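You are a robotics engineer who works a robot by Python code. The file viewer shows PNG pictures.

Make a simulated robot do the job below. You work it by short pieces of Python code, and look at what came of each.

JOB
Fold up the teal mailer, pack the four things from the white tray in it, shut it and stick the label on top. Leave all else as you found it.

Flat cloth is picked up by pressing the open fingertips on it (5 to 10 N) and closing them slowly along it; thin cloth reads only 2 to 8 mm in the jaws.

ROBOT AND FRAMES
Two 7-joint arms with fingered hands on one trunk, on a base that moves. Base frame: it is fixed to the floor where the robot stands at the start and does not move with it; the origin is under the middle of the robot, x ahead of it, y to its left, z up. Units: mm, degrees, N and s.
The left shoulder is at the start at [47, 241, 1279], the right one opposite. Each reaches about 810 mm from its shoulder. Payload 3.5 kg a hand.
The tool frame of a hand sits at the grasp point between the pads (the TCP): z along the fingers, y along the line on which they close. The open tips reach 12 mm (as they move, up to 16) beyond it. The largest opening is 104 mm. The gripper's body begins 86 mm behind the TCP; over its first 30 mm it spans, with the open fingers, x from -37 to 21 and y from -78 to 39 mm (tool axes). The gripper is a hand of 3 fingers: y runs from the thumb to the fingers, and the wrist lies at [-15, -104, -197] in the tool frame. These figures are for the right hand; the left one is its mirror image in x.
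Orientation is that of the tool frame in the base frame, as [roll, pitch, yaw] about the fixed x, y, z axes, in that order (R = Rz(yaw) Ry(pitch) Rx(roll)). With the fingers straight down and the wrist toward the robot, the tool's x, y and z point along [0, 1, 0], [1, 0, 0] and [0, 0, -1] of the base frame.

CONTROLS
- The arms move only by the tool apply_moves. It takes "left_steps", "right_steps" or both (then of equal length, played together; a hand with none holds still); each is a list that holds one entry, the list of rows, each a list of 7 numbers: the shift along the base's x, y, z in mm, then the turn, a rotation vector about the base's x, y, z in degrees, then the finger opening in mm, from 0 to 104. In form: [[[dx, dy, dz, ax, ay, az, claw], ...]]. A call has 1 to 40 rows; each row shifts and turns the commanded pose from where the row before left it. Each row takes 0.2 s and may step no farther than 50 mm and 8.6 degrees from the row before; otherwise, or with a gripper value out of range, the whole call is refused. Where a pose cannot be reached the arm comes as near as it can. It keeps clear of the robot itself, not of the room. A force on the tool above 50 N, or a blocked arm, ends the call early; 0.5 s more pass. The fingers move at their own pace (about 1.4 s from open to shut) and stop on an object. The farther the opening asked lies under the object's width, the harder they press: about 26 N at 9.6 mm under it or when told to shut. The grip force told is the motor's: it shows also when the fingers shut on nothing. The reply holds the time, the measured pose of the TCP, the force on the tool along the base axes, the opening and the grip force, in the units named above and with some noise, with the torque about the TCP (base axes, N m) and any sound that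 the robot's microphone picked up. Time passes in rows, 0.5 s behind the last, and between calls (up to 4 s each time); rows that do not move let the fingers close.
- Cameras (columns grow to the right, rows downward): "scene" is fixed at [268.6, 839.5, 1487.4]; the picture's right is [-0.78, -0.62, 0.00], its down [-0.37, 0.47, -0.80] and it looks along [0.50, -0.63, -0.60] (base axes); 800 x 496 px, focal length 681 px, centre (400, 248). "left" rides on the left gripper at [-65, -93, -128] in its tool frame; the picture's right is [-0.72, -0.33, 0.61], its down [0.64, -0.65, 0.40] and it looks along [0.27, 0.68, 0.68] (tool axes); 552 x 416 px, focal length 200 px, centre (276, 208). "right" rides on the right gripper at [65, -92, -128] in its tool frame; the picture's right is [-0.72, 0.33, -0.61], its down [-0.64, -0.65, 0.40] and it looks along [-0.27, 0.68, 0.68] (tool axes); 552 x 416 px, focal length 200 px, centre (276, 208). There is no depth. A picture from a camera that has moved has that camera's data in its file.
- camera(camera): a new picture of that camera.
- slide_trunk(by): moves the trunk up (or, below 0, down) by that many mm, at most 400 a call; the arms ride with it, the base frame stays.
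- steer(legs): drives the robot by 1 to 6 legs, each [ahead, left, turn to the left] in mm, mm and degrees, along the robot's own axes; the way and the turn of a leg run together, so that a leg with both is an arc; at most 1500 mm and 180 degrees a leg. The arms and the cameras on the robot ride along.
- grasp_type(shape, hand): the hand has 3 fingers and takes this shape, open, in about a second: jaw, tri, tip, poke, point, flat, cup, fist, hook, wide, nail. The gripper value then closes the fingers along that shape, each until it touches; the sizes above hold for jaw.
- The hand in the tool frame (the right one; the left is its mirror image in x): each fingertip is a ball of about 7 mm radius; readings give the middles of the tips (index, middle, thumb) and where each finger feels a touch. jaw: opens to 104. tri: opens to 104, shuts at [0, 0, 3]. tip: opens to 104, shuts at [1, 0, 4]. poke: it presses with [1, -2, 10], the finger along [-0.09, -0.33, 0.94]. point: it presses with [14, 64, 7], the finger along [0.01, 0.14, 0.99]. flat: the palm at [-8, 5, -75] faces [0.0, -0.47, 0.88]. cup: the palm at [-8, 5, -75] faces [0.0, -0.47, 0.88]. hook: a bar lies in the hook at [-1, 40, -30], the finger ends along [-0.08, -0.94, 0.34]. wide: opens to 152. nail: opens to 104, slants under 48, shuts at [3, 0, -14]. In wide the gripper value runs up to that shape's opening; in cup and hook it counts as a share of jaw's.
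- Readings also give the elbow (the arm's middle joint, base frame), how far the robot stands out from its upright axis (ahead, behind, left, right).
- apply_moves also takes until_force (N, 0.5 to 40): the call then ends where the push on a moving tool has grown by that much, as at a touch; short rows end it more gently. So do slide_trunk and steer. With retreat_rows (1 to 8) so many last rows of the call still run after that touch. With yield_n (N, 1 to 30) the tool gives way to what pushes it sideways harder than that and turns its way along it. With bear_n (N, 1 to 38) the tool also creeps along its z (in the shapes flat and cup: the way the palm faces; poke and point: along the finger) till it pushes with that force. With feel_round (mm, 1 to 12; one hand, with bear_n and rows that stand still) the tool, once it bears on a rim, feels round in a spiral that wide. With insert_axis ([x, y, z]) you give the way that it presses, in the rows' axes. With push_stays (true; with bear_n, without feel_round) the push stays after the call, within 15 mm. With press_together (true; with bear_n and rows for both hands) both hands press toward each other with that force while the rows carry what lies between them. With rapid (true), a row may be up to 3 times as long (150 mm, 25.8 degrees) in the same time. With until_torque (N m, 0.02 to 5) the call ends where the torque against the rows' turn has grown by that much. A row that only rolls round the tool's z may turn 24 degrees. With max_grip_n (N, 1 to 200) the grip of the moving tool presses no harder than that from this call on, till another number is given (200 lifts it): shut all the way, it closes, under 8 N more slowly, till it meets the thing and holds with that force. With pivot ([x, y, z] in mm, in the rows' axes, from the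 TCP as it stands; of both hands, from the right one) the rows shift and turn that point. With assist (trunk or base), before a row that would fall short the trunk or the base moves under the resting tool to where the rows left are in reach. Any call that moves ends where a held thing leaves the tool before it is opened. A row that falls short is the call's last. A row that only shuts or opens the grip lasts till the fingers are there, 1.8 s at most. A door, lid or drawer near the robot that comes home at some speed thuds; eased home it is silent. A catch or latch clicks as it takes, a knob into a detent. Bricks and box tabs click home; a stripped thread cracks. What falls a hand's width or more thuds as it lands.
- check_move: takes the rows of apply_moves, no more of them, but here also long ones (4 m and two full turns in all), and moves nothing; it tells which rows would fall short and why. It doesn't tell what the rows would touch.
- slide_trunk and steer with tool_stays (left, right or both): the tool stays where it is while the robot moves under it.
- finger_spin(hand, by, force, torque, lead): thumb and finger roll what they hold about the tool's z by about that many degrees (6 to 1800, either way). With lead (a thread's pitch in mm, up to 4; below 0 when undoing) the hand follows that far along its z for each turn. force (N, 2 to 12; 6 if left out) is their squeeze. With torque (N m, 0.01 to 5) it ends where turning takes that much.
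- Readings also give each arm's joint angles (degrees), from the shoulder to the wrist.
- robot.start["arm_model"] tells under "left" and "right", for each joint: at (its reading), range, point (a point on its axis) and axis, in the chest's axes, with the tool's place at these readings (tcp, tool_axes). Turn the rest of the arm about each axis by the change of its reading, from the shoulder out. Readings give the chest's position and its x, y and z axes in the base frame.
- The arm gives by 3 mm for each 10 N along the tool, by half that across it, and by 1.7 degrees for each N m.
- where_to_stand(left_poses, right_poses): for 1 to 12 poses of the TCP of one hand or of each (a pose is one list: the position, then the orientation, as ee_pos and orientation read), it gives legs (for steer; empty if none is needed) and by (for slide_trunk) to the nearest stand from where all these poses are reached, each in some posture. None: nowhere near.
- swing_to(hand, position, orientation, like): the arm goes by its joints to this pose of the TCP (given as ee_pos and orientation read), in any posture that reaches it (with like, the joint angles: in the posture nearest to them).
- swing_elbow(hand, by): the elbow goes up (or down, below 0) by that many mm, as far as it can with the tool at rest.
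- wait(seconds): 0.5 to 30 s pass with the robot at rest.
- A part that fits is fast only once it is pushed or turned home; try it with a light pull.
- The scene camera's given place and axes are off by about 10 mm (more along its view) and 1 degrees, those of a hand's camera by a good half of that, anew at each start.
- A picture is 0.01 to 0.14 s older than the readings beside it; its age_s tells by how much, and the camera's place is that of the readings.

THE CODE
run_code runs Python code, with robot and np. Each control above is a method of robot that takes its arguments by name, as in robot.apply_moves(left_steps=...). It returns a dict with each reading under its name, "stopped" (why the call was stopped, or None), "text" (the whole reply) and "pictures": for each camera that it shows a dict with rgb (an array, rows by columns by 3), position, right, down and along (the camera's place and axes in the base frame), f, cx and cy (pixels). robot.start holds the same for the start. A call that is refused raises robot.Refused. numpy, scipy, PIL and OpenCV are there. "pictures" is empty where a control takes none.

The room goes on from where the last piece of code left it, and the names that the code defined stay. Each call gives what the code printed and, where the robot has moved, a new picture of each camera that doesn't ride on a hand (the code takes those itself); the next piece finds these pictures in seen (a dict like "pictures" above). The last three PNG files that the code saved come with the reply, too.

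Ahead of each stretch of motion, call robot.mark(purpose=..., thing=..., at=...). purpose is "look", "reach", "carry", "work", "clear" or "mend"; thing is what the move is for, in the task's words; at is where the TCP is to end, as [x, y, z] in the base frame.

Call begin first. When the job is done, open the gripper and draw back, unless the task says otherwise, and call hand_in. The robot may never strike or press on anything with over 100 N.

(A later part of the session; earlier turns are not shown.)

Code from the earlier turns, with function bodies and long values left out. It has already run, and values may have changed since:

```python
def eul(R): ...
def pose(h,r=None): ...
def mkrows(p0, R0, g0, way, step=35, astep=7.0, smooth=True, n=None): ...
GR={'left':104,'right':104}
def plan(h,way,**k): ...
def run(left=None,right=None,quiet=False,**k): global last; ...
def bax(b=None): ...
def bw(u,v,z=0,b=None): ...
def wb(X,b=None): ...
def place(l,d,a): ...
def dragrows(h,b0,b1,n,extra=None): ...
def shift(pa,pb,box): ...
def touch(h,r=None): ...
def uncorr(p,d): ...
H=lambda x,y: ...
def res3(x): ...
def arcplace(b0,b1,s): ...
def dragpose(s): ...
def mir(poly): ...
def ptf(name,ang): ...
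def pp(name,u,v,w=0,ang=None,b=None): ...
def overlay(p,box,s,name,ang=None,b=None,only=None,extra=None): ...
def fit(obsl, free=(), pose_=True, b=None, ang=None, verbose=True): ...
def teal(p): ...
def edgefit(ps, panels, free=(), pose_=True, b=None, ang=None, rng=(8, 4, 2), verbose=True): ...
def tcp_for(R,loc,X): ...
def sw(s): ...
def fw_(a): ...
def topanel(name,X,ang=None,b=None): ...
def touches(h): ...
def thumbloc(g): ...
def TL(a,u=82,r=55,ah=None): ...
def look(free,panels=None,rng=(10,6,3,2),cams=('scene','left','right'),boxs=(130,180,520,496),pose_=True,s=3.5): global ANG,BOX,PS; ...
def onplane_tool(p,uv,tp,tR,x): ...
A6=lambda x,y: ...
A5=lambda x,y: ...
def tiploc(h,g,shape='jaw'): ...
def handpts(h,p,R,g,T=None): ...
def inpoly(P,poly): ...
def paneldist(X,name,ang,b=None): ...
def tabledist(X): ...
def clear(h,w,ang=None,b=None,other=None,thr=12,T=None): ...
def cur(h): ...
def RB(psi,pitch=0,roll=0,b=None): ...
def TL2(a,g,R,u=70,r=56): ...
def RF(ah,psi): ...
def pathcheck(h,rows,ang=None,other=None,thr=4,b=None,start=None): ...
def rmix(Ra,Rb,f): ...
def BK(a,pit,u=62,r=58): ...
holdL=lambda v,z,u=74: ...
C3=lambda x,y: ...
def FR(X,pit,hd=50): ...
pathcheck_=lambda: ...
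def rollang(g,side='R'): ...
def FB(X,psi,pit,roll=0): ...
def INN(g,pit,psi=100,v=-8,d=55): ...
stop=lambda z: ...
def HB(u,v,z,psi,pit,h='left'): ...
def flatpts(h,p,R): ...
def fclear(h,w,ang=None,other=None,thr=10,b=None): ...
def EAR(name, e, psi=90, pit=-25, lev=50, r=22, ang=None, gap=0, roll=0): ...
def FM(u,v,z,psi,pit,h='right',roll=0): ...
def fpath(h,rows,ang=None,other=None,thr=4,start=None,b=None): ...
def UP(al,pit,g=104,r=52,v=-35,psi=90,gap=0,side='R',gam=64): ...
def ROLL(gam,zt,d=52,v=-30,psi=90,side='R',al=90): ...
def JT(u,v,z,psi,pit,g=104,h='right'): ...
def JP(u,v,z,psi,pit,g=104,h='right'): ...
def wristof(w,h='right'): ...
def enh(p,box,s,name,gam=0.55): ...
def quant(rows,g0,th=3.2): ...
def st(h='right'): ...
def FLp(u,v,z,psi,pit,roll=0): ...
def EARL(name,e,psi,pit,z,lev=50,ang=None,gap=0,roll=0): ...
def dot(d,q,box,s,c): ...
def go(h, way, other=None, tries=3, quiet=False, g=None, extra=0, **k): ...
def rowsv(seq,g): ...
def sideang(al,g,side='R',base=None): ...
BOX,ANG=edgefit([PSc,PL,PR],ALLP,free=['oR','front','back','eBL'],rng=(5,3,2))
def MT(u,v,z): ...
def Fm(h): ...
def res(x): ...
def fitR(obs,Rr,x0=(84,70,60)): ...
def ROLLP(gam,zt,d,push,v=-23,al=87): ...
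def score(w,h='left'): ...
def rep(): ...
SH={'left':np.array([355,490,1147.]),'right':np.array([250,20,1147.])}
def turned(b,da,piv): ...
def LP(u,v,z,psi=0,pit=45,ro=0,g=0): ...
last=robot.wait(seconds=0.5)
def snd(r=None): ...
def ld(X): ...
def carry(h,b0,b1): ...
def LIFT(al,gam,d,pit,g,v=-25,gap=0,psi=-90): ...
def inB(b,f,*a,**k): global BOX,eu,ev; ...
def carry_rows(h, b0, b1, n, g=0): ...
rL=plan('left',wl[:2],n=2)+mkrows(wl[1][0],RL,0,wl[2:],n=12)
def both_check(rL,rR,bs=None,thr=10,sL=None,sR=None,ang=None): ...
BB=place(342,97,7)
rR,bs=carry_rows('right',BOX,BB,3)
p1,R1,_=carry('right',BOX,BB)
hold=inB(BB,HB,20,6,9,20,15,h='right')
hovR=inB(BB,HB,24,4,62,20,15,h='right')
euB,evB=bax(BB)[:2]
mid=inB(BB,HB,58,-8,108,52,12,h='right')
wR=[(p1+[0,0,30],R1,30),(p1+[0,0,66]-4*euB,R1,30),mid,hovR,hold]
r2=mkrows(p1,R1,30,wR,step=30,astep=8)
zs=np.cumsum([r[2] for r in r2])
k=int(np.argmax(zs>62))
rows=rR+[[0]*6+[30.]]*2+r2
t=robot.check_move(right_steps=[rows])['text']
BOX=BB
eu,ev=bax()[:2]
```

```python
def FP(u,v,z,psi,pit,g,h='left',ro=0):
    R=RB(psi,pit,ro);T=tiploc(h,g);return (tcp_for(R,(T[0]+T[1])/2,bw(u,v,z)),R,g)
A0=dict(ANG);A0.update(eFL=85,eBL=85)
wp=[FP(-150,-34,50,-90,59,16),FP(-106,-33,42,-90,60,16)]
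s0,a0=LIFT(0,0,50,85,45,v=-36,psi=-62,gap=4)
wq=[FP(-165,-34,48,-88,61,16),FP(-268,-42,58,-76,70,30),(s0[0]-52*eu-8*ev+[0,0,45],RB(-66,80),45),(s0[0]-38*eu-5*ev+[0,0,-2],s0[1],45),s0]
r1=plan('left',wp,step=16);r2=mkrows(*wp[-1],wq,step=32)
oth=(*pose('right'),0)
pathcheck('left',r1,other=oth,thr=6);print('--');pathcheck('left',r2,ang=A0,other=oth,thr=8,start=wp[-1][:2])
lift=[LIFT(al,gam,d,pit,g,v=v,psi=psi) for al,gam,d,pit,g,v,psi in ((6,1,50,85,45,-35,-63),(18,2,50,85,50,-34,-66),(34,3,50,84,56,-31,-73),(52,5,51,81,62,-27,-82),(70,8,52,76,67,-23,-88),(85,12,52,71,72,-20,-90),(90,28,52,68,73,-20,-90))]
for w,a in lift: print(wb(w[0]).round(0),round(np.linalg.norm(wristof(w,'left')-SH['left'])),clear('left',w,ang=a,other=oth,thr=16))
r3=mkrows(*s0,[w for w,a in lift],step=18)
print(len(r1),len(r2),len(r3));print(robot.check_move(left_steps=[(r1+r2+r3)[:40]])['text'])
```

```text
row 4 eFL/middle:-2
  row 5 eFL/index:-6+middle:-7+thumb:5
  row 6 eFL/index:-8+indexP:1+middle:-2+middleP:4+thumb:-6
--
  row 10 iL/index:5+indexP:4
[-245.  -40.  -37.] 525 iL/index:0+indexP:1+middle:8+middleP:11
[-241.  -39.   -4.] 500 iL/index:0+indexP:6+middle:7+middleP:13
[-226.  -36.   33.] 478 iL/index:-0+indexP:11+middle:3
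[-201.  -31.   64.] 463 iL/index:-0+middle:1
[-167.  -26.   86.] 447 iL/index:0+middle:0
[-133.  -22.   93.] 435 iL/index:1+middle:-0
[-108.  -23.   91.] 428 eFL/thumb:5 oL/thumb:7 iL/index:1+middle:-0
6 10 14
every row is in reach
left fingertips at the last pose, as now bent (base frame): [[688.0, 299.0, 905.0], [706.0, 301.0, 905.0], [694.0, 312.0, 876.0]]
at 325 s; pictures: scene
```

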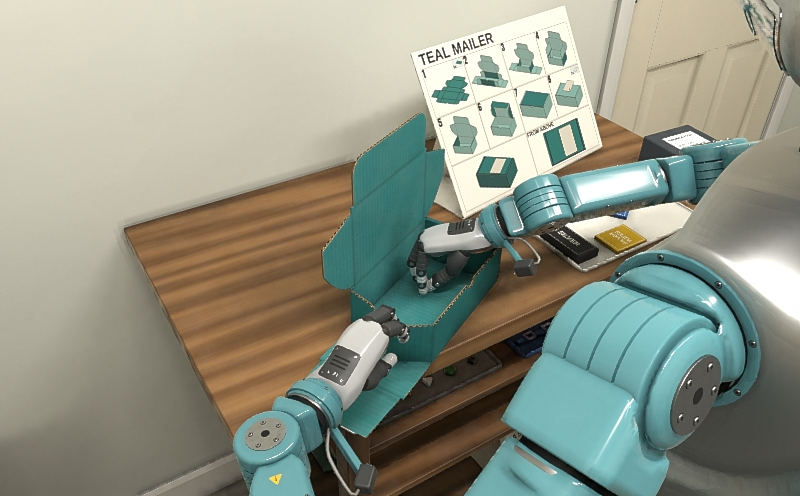

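```python
robot.mark(purpose='work',thing='teal mailer (front-left ear in)',at=list(map(float,wp[-1][0])))
run(left=r1,quiet=True,max_grip_n=12);print(last['stopped']);st('left')
if not last['stopped']:
    robot.mark(purpose='reach',thing='teal mailer (left flap)',at=list(map(float,s0[0])))
    run(left=quant(r2,16)[:-1]+[r2[-1]],quiet=True);print(last['stopped']);st('left');st('right')
ANG['eFL']=78
look(('front','back','eFL','eBL'),panels=['base','front','back','lid','tuck','wL','wR','oL','iL','oR','eFL','eBL'],rng=(6,4,3,2),boxs=(220,200,560,496),s=3.8,cams=('scene','right'))
eu,ev=bax()[:2];st('left');print(last['left_joint angles'],last['left_elbow'])
```

```text
None
[array([-109. ,  -40.1,   41.9]), array([-108.6,  -22.7,   41.1]), array([-125.1,  -34.3,   15.8])] [[-10.5, 15.3, 12.0], None, None] grip 0.0 [[-6.0, 15.0, 4.0], [11.4, 14.4, 4.7], [-0.2, -15.7, 2.9]] F [-0.8  0.7  0.3]
None
[array([-235.1,  -41.6,  -32.6]), array([-243.2,  -26.2,  -33.5]), array([-242.4,  -39.2,  -91.7])] None grip 0.1 [[-5.7, 29.8, 3.6], [11.7, 28.9, 3.8], [-0.1, -29.5, 3.5]] F [ 0.1  1.  -0.6]
[array([12.6, 13.9,  7.6]), array([28.6, 20.3,  9.4]), array([22.1, 10.8,  8.9])] [None, None, [1.7, -1.9, 7.7]] grip 11.8 [[7.0, 3.7, 4.0], [-10.2, 4.7, 2.4], [-0.9, -1.9, 1.0]] F [ 3.9 -8.6 21.5]
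edgefit [729.6 203.8 803.3] 7.29 {'front': np.float64(88.9), 'back': np.float64(90.5), 'eFL': np.float64(75.9), 'eBL': np.float64(80.3)} n [343, 166] med 0.5
[array([-234.4,  -41.9,  -32.6]), array([-242.5,  -26.5,  -33.5]), array([-241.7,  -39.4,  -91.7])] None grip 0.1 [[-5.7, 29.8, 3.6], [11.7, 28.9, 3.8], [-0.1, -29.5, 3.5]] F [ 0.1  1.  -0.6]
[1.9, 18.5, 2.7, 53.1, -21.5, 91.7, 40.1] [366.3, 583.7, 858.5]
at 330 s; pictures: scene, a.png, l.png, r.png
```

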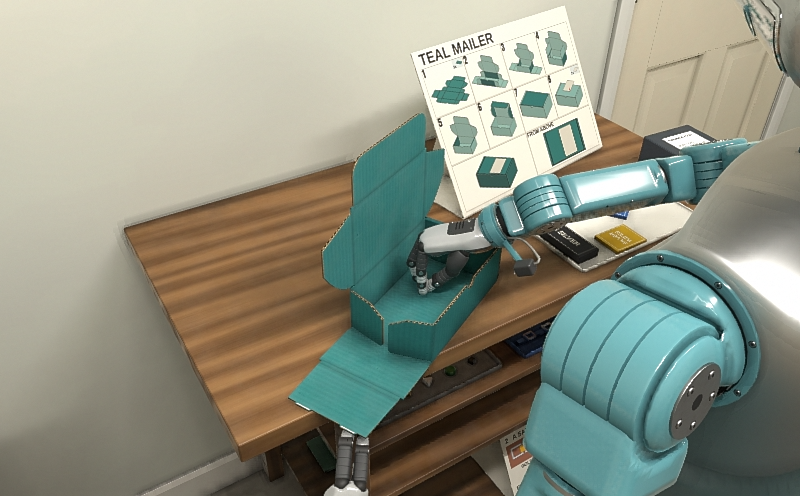

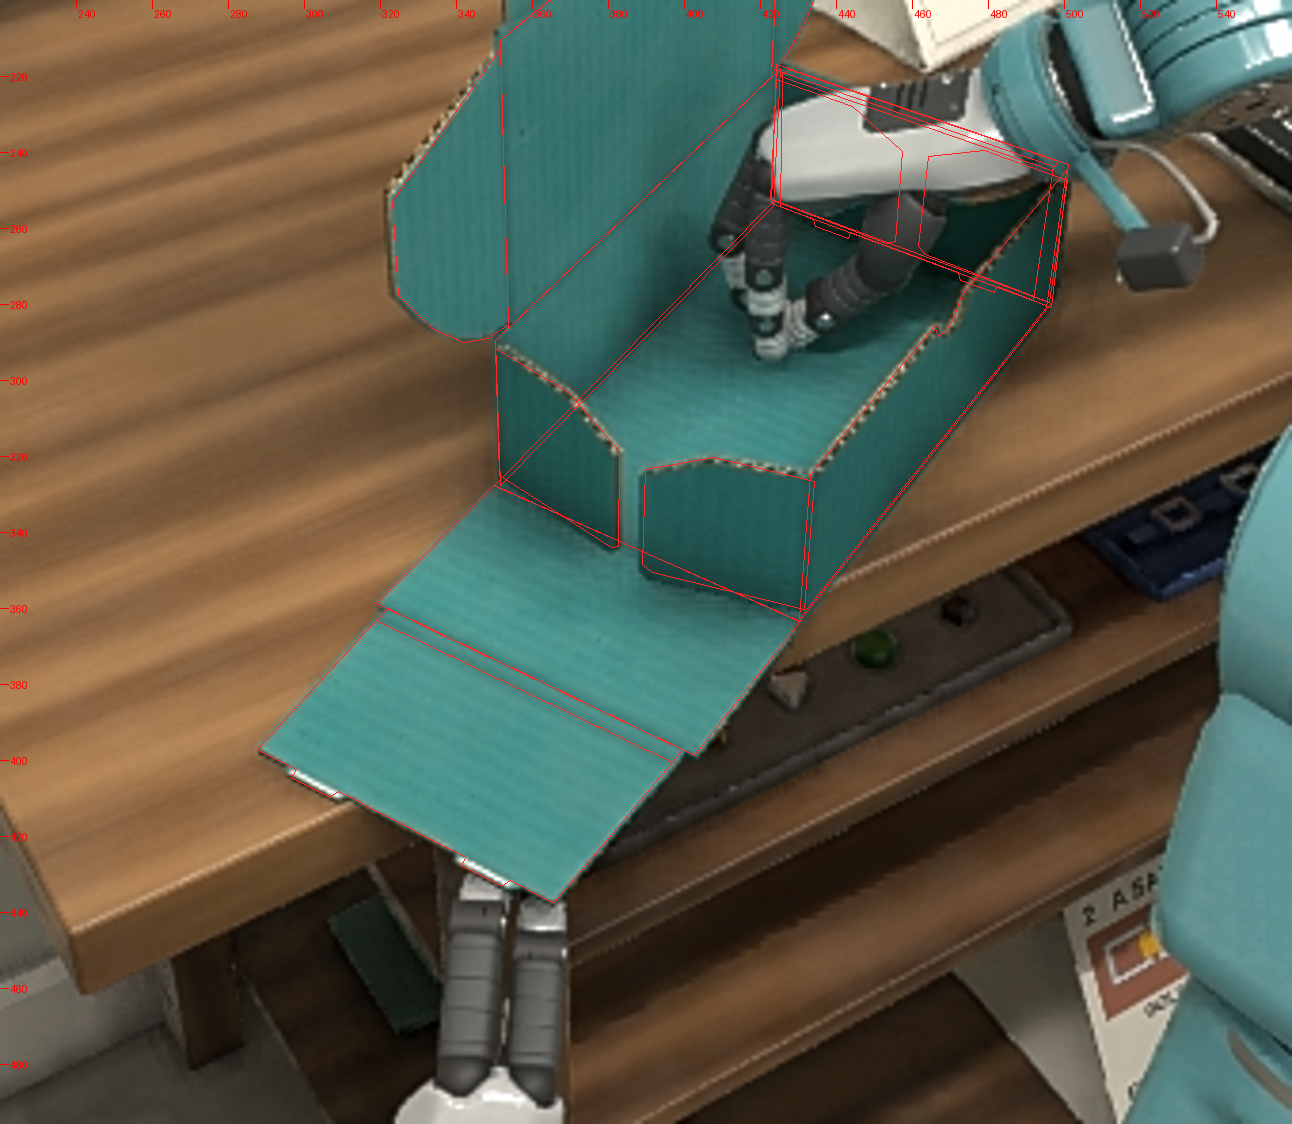

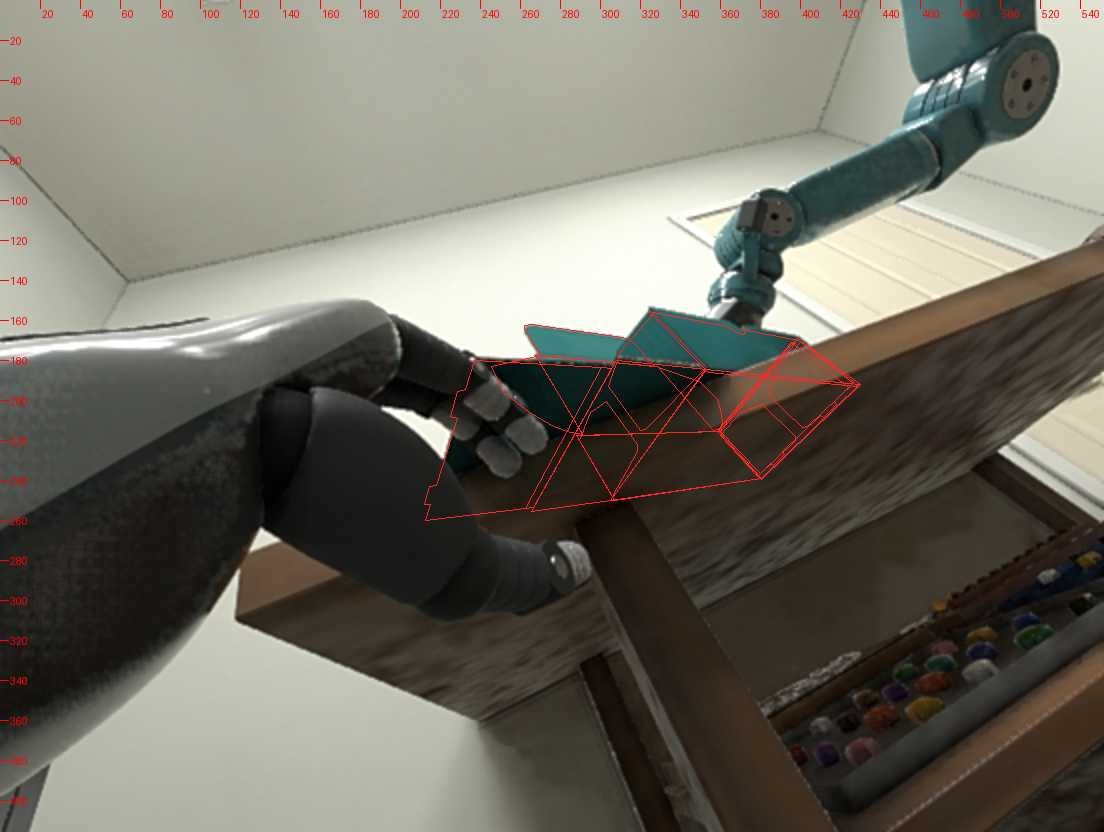

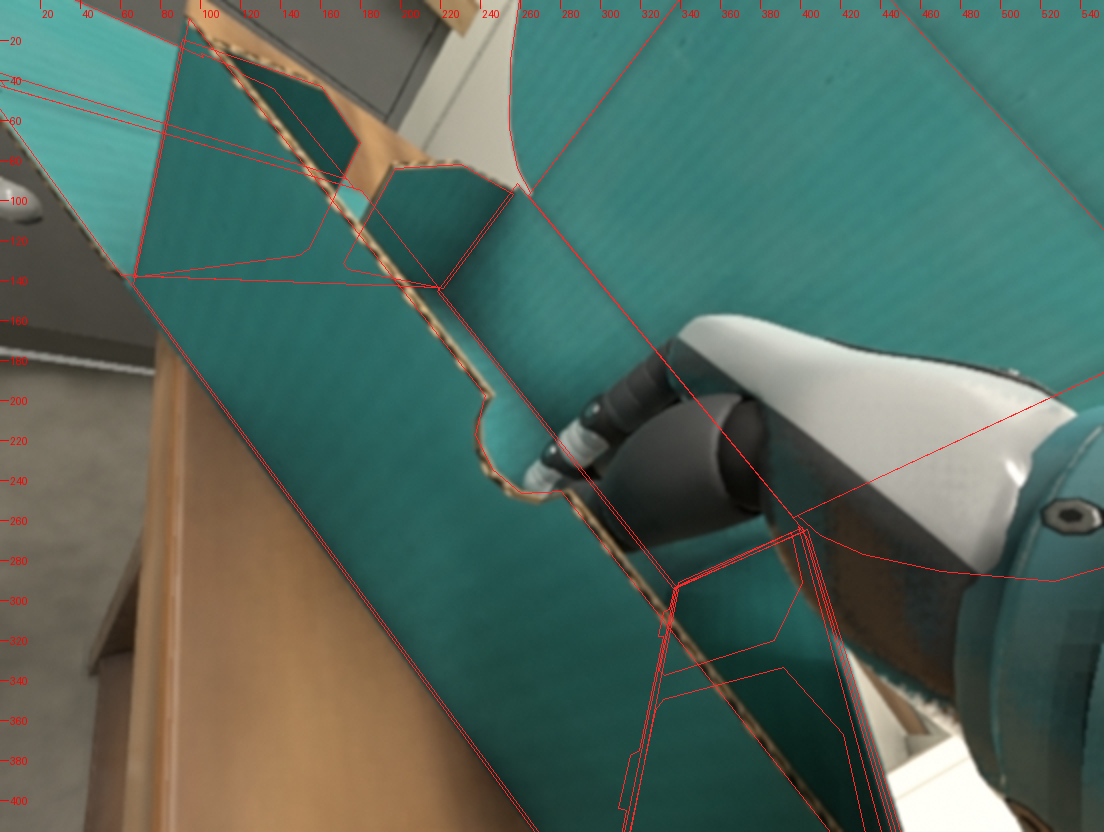

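```python
robot.mark(purpose='work',thing='teal mailer (left wall up)',at=list(map(float,lift[-1][0][0])))
rows=quant(plan('left',[w for w,a in lift[:4]],step=15),45)
run(left=rows,quiet=True);print(len(rows),last['stopped']);st('left');st('right')
ANG.update(oL=48,sL=4,iL=4,eFL=82,eBL=84)
look(('front','back','oL','iL'),panels=['base','front','back','lid','tuck','wL','wR','oL','iL','oR'],rng=(10,6,3,2),boxs=(220,200,560,496),s=3.8,cams=('scene','right'))
eu,ev=bax()[:2];st('left')
```

```text
10 None
[array([-190.8,  -35.9,   98.9]), array([-192.5,  -19.8,   98.1]), array([-203.9,  -32. ,   22.5])] [[-9.3, 42.0, 11.2], None, None] grip 0.0 [[-5.6, 38.5, 3.9], [10.6, 37.7, 4.5], [-0.1, -39.0, 3.2]] F [-0.7 -0.6 -1.5]
[array([12.4, 13. ,  7.9]), array([29.2, 18.5,  9.7]), array([21.1, 10.2, 10.8])] [None, None, [0.5, -0.4, 6.4]] grip 11.7 [[6.9, 5.2, 4.3], [-10.8, 5.2, 2.4], [-0.3, 0.6, 0.0]] F [ 2.5 -5.6 21.2]
edgefit [729.5 204.2 803.3] 7.15 {'front': np.float64(84.0), 'back': np.float64(87.1), 'oL': np.float64(48.0), 'iL': np.float64(10.9)} n [333, 134] med 0.47
[array([-190.2,  -36.4,   98.9]), array([-192. ,  -20.3,   98.1]), array([-203.4,  -32.5,   22.5])] [[-9.3, 42.0, 11.2], None, None] grip 0.0 [[-5.6, 38.5, 3.9], [10.6, 37.7, 4.5], [-0.1, -39.0, 3.2]] F [-0.7 -0.6 -1.5]
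at 333 s; pictures: scene, a.png, l.png, r.png
```

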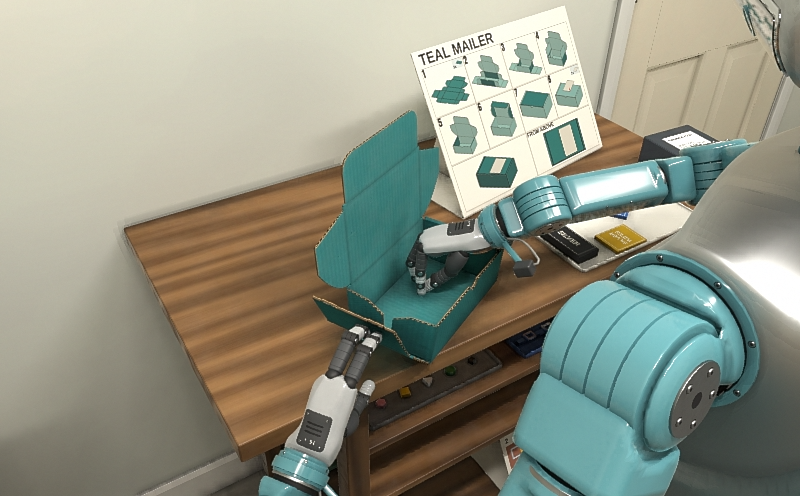

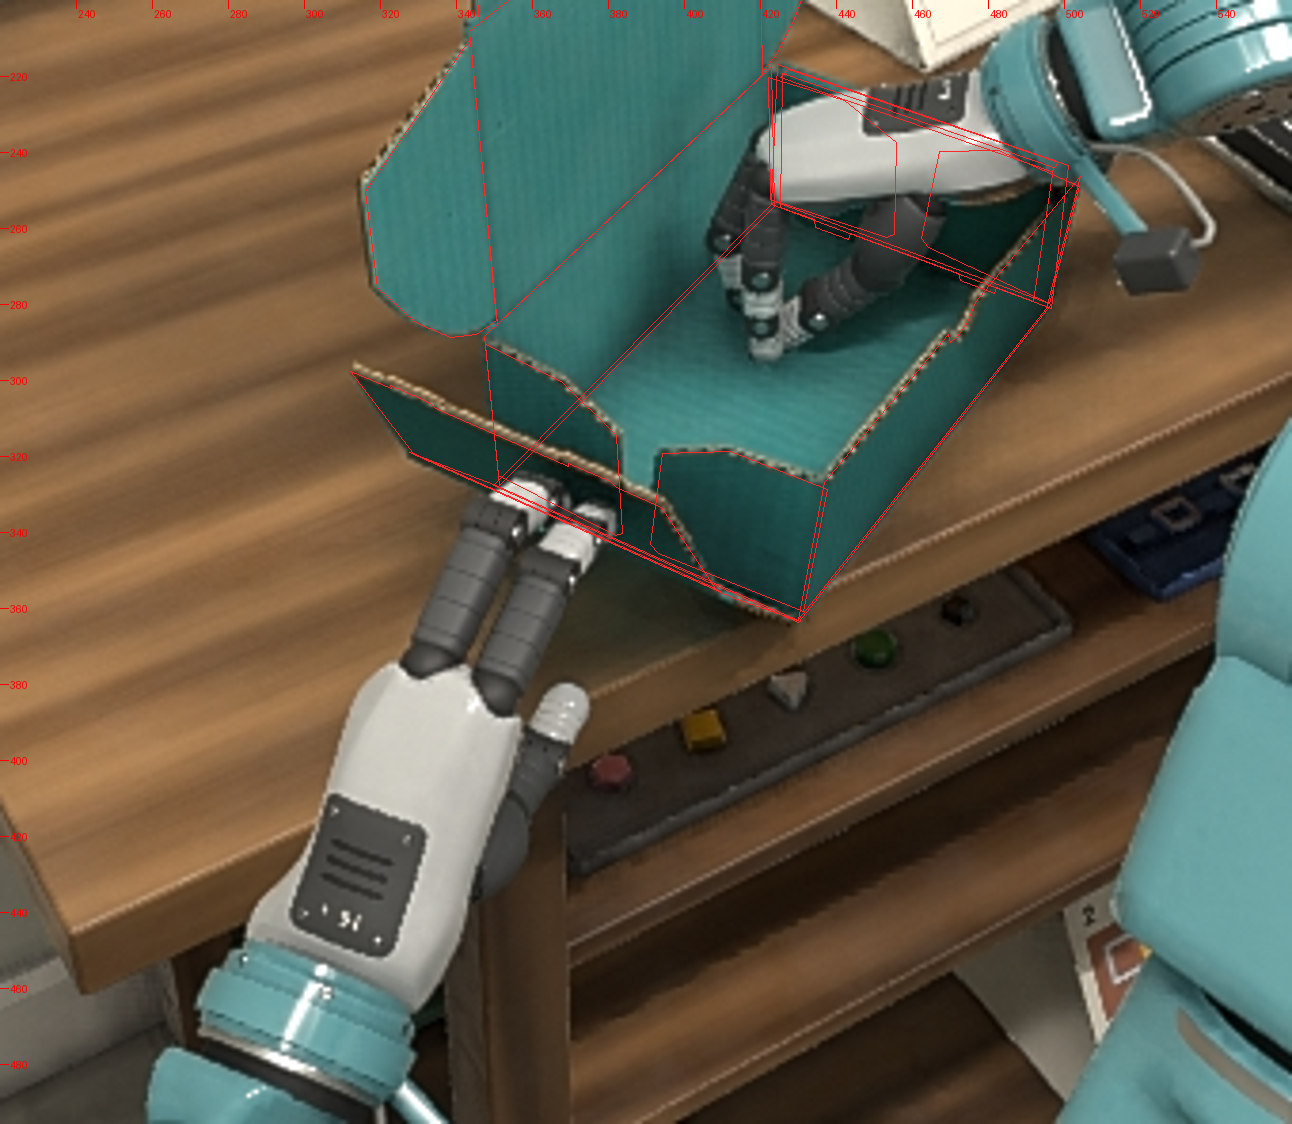

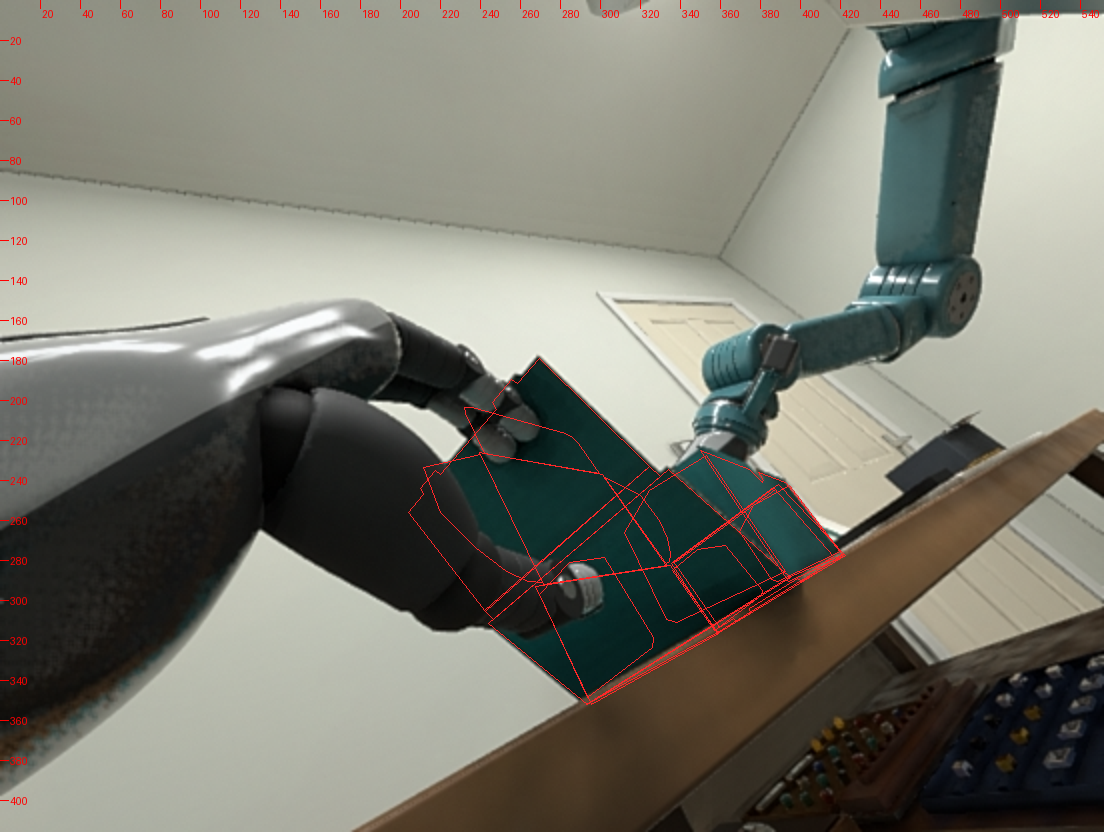

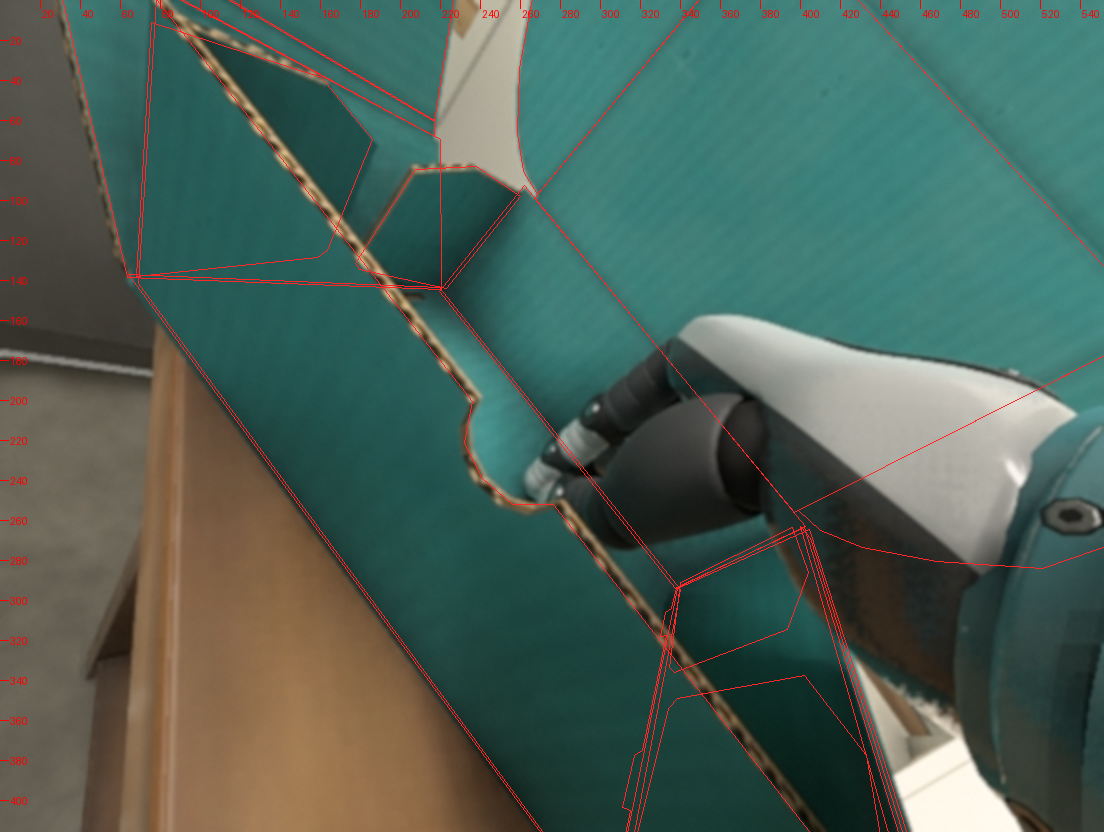

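```python
A0=dict(ANG);A0.update(eFL=90,eBL=90)
def RL_(gam,zt,d,push,v=-4,al=89):
    w,a,pit=ROLL(gam,zt,d,v=v,al=al,side='L');return (w[0]+push*eu,w[1],w[2]),a
seq=[LIFT(68,14,52,76,67,v=-15,psi=-88),LIFT(84,18,52,71,72,v=-6),RL_(38,49,52,0.5),RL_(62,48,52,2.5),RL_(88,47,52,3.5),RL_(112,46,52,4)]
oth=(*pose('right'),0)
for w,a in seq: print(wb(w[0]).round(0),round(w[2]),clear('left',w,ang=a,other=oth,thr=12))
rows=quant(plan('left',[w for w,a in seq],step=16,astep=6),GR['left']);rows[-1][6]=seq[-1][0][2]
t=robot.check_move(left_steps=[rows])['text'];print(len(rows),t,[round(r[6]) for r in rows])
if 'short' not in t:
    robot.mark(purpose='work',thing='teal mailer (left wall up, inner wall over)',at=list(map(float,seq[-1][0][0])))
    run(left=rows,quiet=True,max_grip_n=12);print(last['stopped']);st('left');st('right')
    ANG.update(oL=88,sL=60,iL=52,eFL=90,eBL=90)
    look(('front','back'),panels=['base','front','back','lid','tuck','wL','wR','oR'],rng=(6,3,2),boxs=(280,200,540,420),s=5,cams=('scene','right','left'))
    eu,ev=bax()[:2];st('left')
```

```text
[-166.  -18.   86.] 67 iL/index:0+middle:-0
[-130.   -8.   92.] 72 iL/index:1+middle:0
[-101.   -4.   88.] 72 eFL/thumb:4 eBL/thumb:8 oL/thumb:-0 iL/index:0+middle:-1
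[-90.  -4.  80.] 70 eFL/thumb:3 eBL/thumb:7 oL/thumb:-2 iL/index:-1+middle:-2
[-83.  -4.  69.] 64 eFL/thumb:2 eBL/thumb:7 oL/thumb:-3 sL/thumb:10 iL/index:0+middle:-1
[-81.  -4.  58.] 55 eFL/thumb:2 eBL/thumb:6 oL/thumb:-4 sL/thumb:5 iL/index:2+middle:1+thumb:11
16 every row is in reach
left fingertips at the last pose, as now bent (base frame): [[714.0, 246.0, 870.0], [731.0, 248.0, 870.0], [710.0, 319.0, 847.0]] [62, 65, 65, 69, 69, 69, 69, 69, 69, 69, 69, 69, 64, 64, 58, 55]
None
[array([-47.5,  -9.3,  66.1]), array([-45.2,   7.9,  66.9]), array([-114.8,   -2.6,   45. ])] [[-5.3, 30.2, 9.1], [10.2, 35.5, 12.2], [0.2, -30.0, 5.9]] grip 5.3 [[-6.1, 33.9, 4.3], [11.1, 36.4, 4.4], [0.9, -36.5, 3.1]] F [-2.9 -0.8  2.7]
[array([13. , 13. ,  7.7]), array([29.8, 18.6,  9.5]), array([21.7, 10.2, 10.6])] [None, None, [0.7, 0.6, 6.8]] grip 12.1 [[6.9, 5.2, 4.3], [-10.8, 5.2, 2.4], [-0.3, 0.6, 0.0]] F [ 2.8 -5.  21.8]
edgefit [729.6 203.6 803.3] 7.31 {'front': np.float64(84.7), 'back': np.float64(87.1)} n [251, 120, 167] med 0.55
[array([-48.2,  -9.2,  66.1]), array([-45.9,   8. ,  66.9]), array([-115.4,   -2.3,   45. ])] [[-5.3, 30.2, 9.1], [10.2, 35.5, 12.2], [0.2, -30.0, 5.9]] grip 5.3 [[-6.1, 33.9, 4.3], [11.1, 36.4, 4.4], [0.9, -36.5, 3.1]] F [-2.9 -0.8  2.7]
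at 336 s; pictures: scene, a.png, l.png, r.png
```

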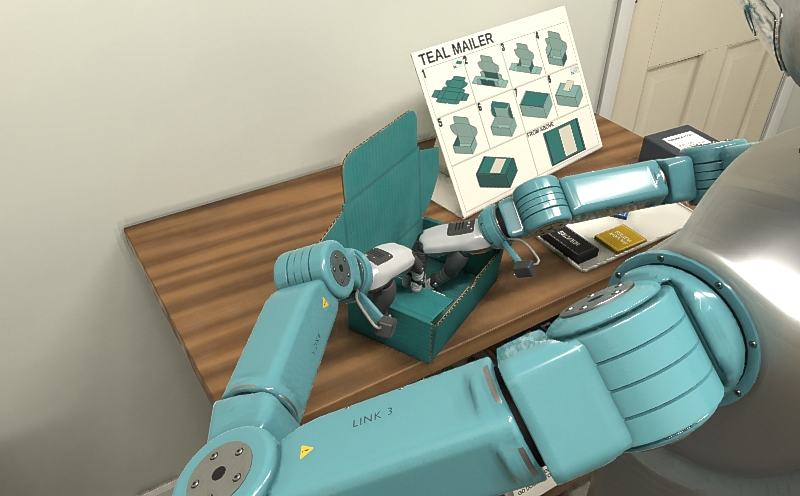

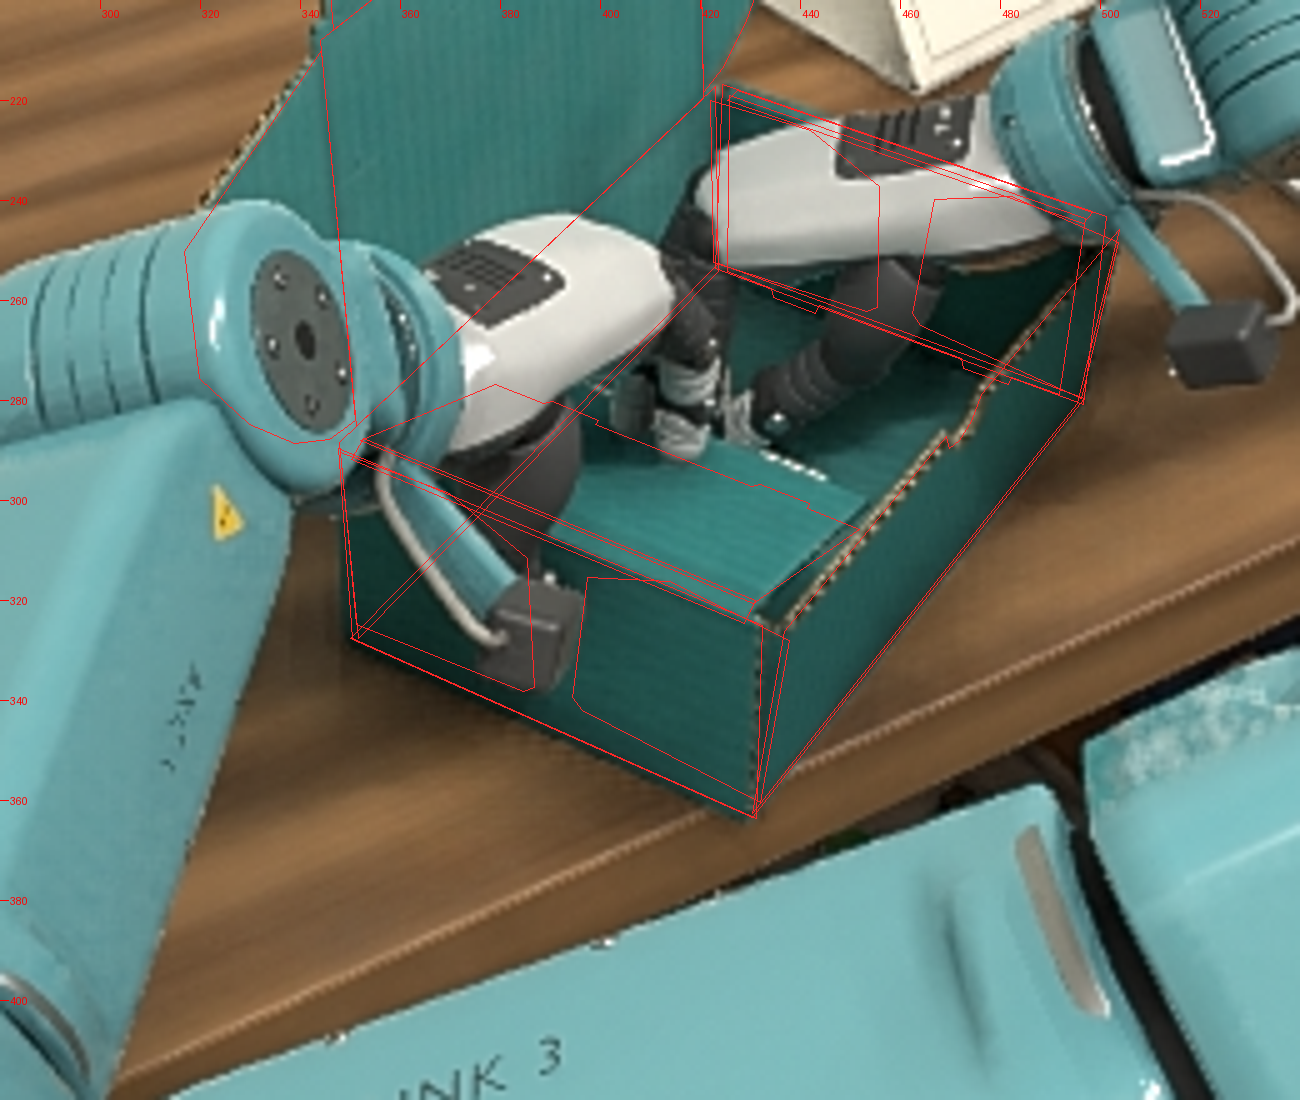

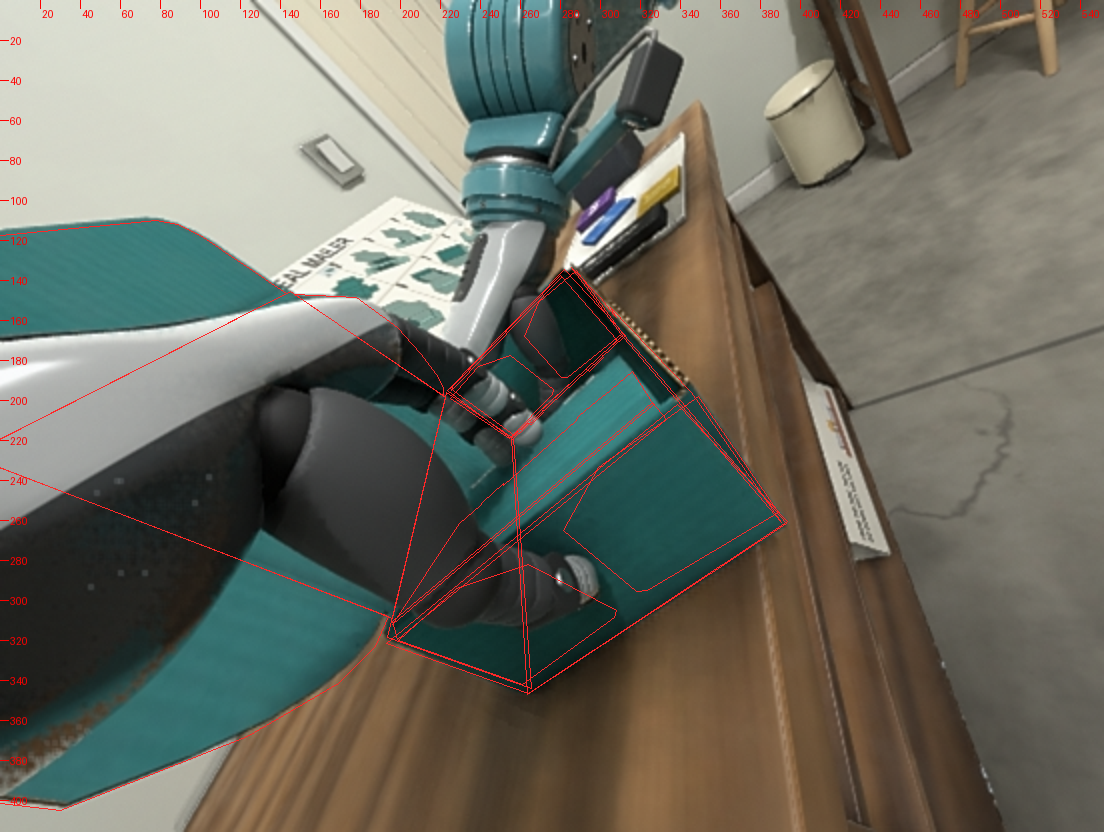

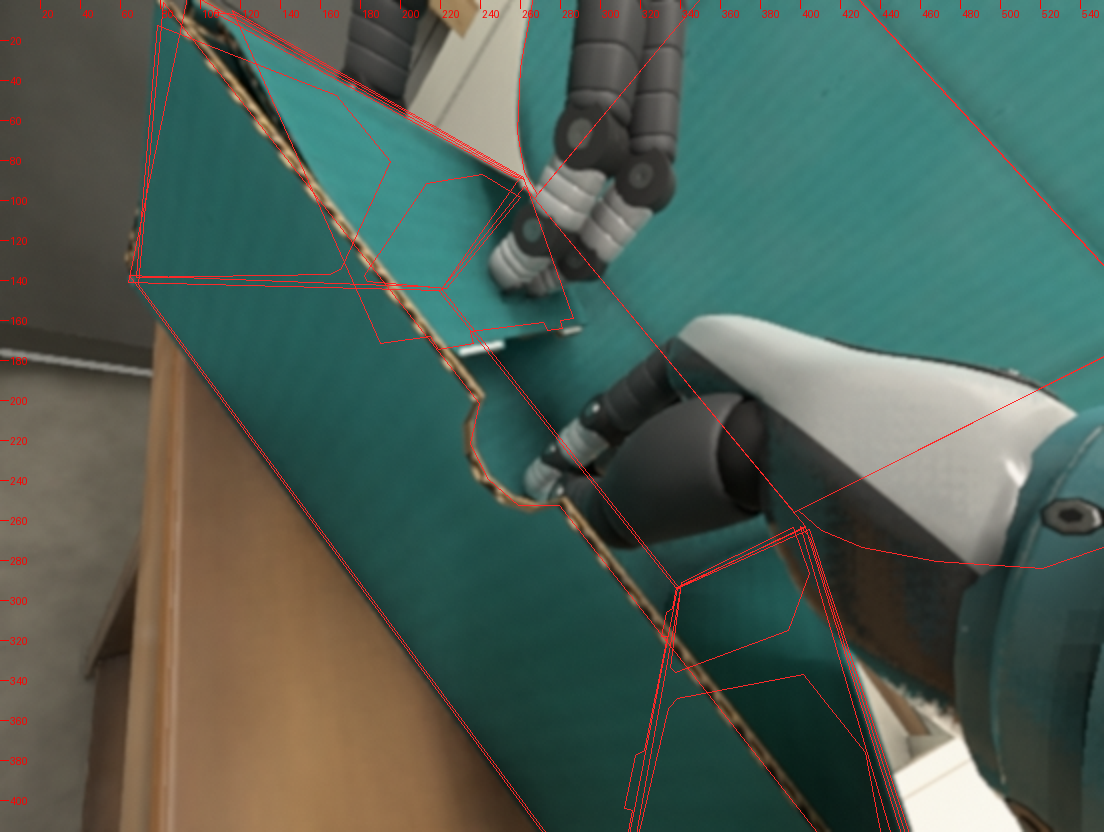

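```python
wc=seq[-1][0]
seq2=[RL_(133,43,53,4.5),RL_(147,39,53,4.5)]
rows=quant(mkrows(*wc,[w for w,a in seq2],n=6),wc[2]);rows[-1][6]=seq2[-1][0][2]
seq3=[RL_(160,33,51,3.2,al=90),RL_(171,29,49,2,al=90)]
rows3=quant(mkrows(*seq2[-1][0],[w for w,a in seq3],n=5),rows[-1][6]);rows3[-1][6]=17.
t=robot.check_move(left_steps=[rows+rows3])['text'];print(t)
if 'short' not in t:
    robot.mark(purpose='work',thing='teal mailer (left inner wall down)',at=list(map(float,seq3[-1][0][0])))
    run(left=rows,quiet=True);print(last['stopped']);st('left')
    if not last['stopped'] and Fm('left')<11:
        run(left=rows3,quiet=True,max_grip_n=9);print(last['stopped']);st('left');rep()
    st('right')
    ANG.update(oL=90,sL=78,iL=96)
    look(('front','back'),panels=['base','front','back','lid','tuck','wL','wR','oR'],rng=(6,3,2),boxs=(280,200,540,420),s=5,cams=('scene','right','left'))
    eu,ev=bax()[:2];st('left')
```

```text
every row is in reach
left fingertips at the last pose, as now bent (base frame): [[711.0, 267.0, 829.0], [728.0, 266.0, 829.0], [708.0, 336.0, 832.0]]
None
[array([-65.4, -10.2,  35.3]), array([-63.8,   7.2,  37. ]), array([-113.5,   -4.2,   37.6])] [[-6.0, 19.2, 7.3], None, [0.1, -19.6, 2.4]] grip 5.8 [[-6.3, 23.1, 3.6], [11.1, 24.8, 2.0], [-0.1, -25.0, 3.1]] F [-3.2 -0.4  2.4]
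None
[array([-81.1, -10.8,  29. ]), array([-79.2,   6.4,  27.9]), array([-113.6,   -4.9,   30.3])] [[-6.6, 12.2, 3.8], [11.2, 13.1, 4.4], [-0.5, -10.2, 2.3]] grip 9.5 [[-6.3, 16.9, 2.4], [10.9, 19.0, 3.5], [-0.2, -15.6, 2.1]] F [0.9 0.4 1.4]
['time_s: 340.0']
[array([12.3, 12.2,  6.8]), array([29.2, 18.4,  9.4]), array([21.1, 10. , 10.5])] [None, None, [0.8, 0.1, 6.8]] grip 11.6 [[7.2, 4.4, 4.9], [-10.8, 5.2, 2.4], [-0.3, 0.6, 0.0]] F [ 2.2 -5.4 21.8]
edgefit [729.7 203.8 803.3] 7.31 {'front': np.float64(84.6), 'back': np.float64(87.0)} n [233, 112, 129] med 0.5
[array([-80.9, -10.8,  29. ]), array([-79. ,   6.4,  27.9]), array([-113.4,   -5. ,   30.3])] [[-6.6, 12.2, 3.8], [11.2, 13.1, 4.4], [-0.5, -10.2, 2.3]] grip 9.5 [[-6.3, 16.9, 2.4], [10.9, 19.0, 3.5], [-0.2, -15.6, 2.1]] F [0.9 0.4 1.4]
at 340 s; pictures: scene, a.png, l.png, r.png
```

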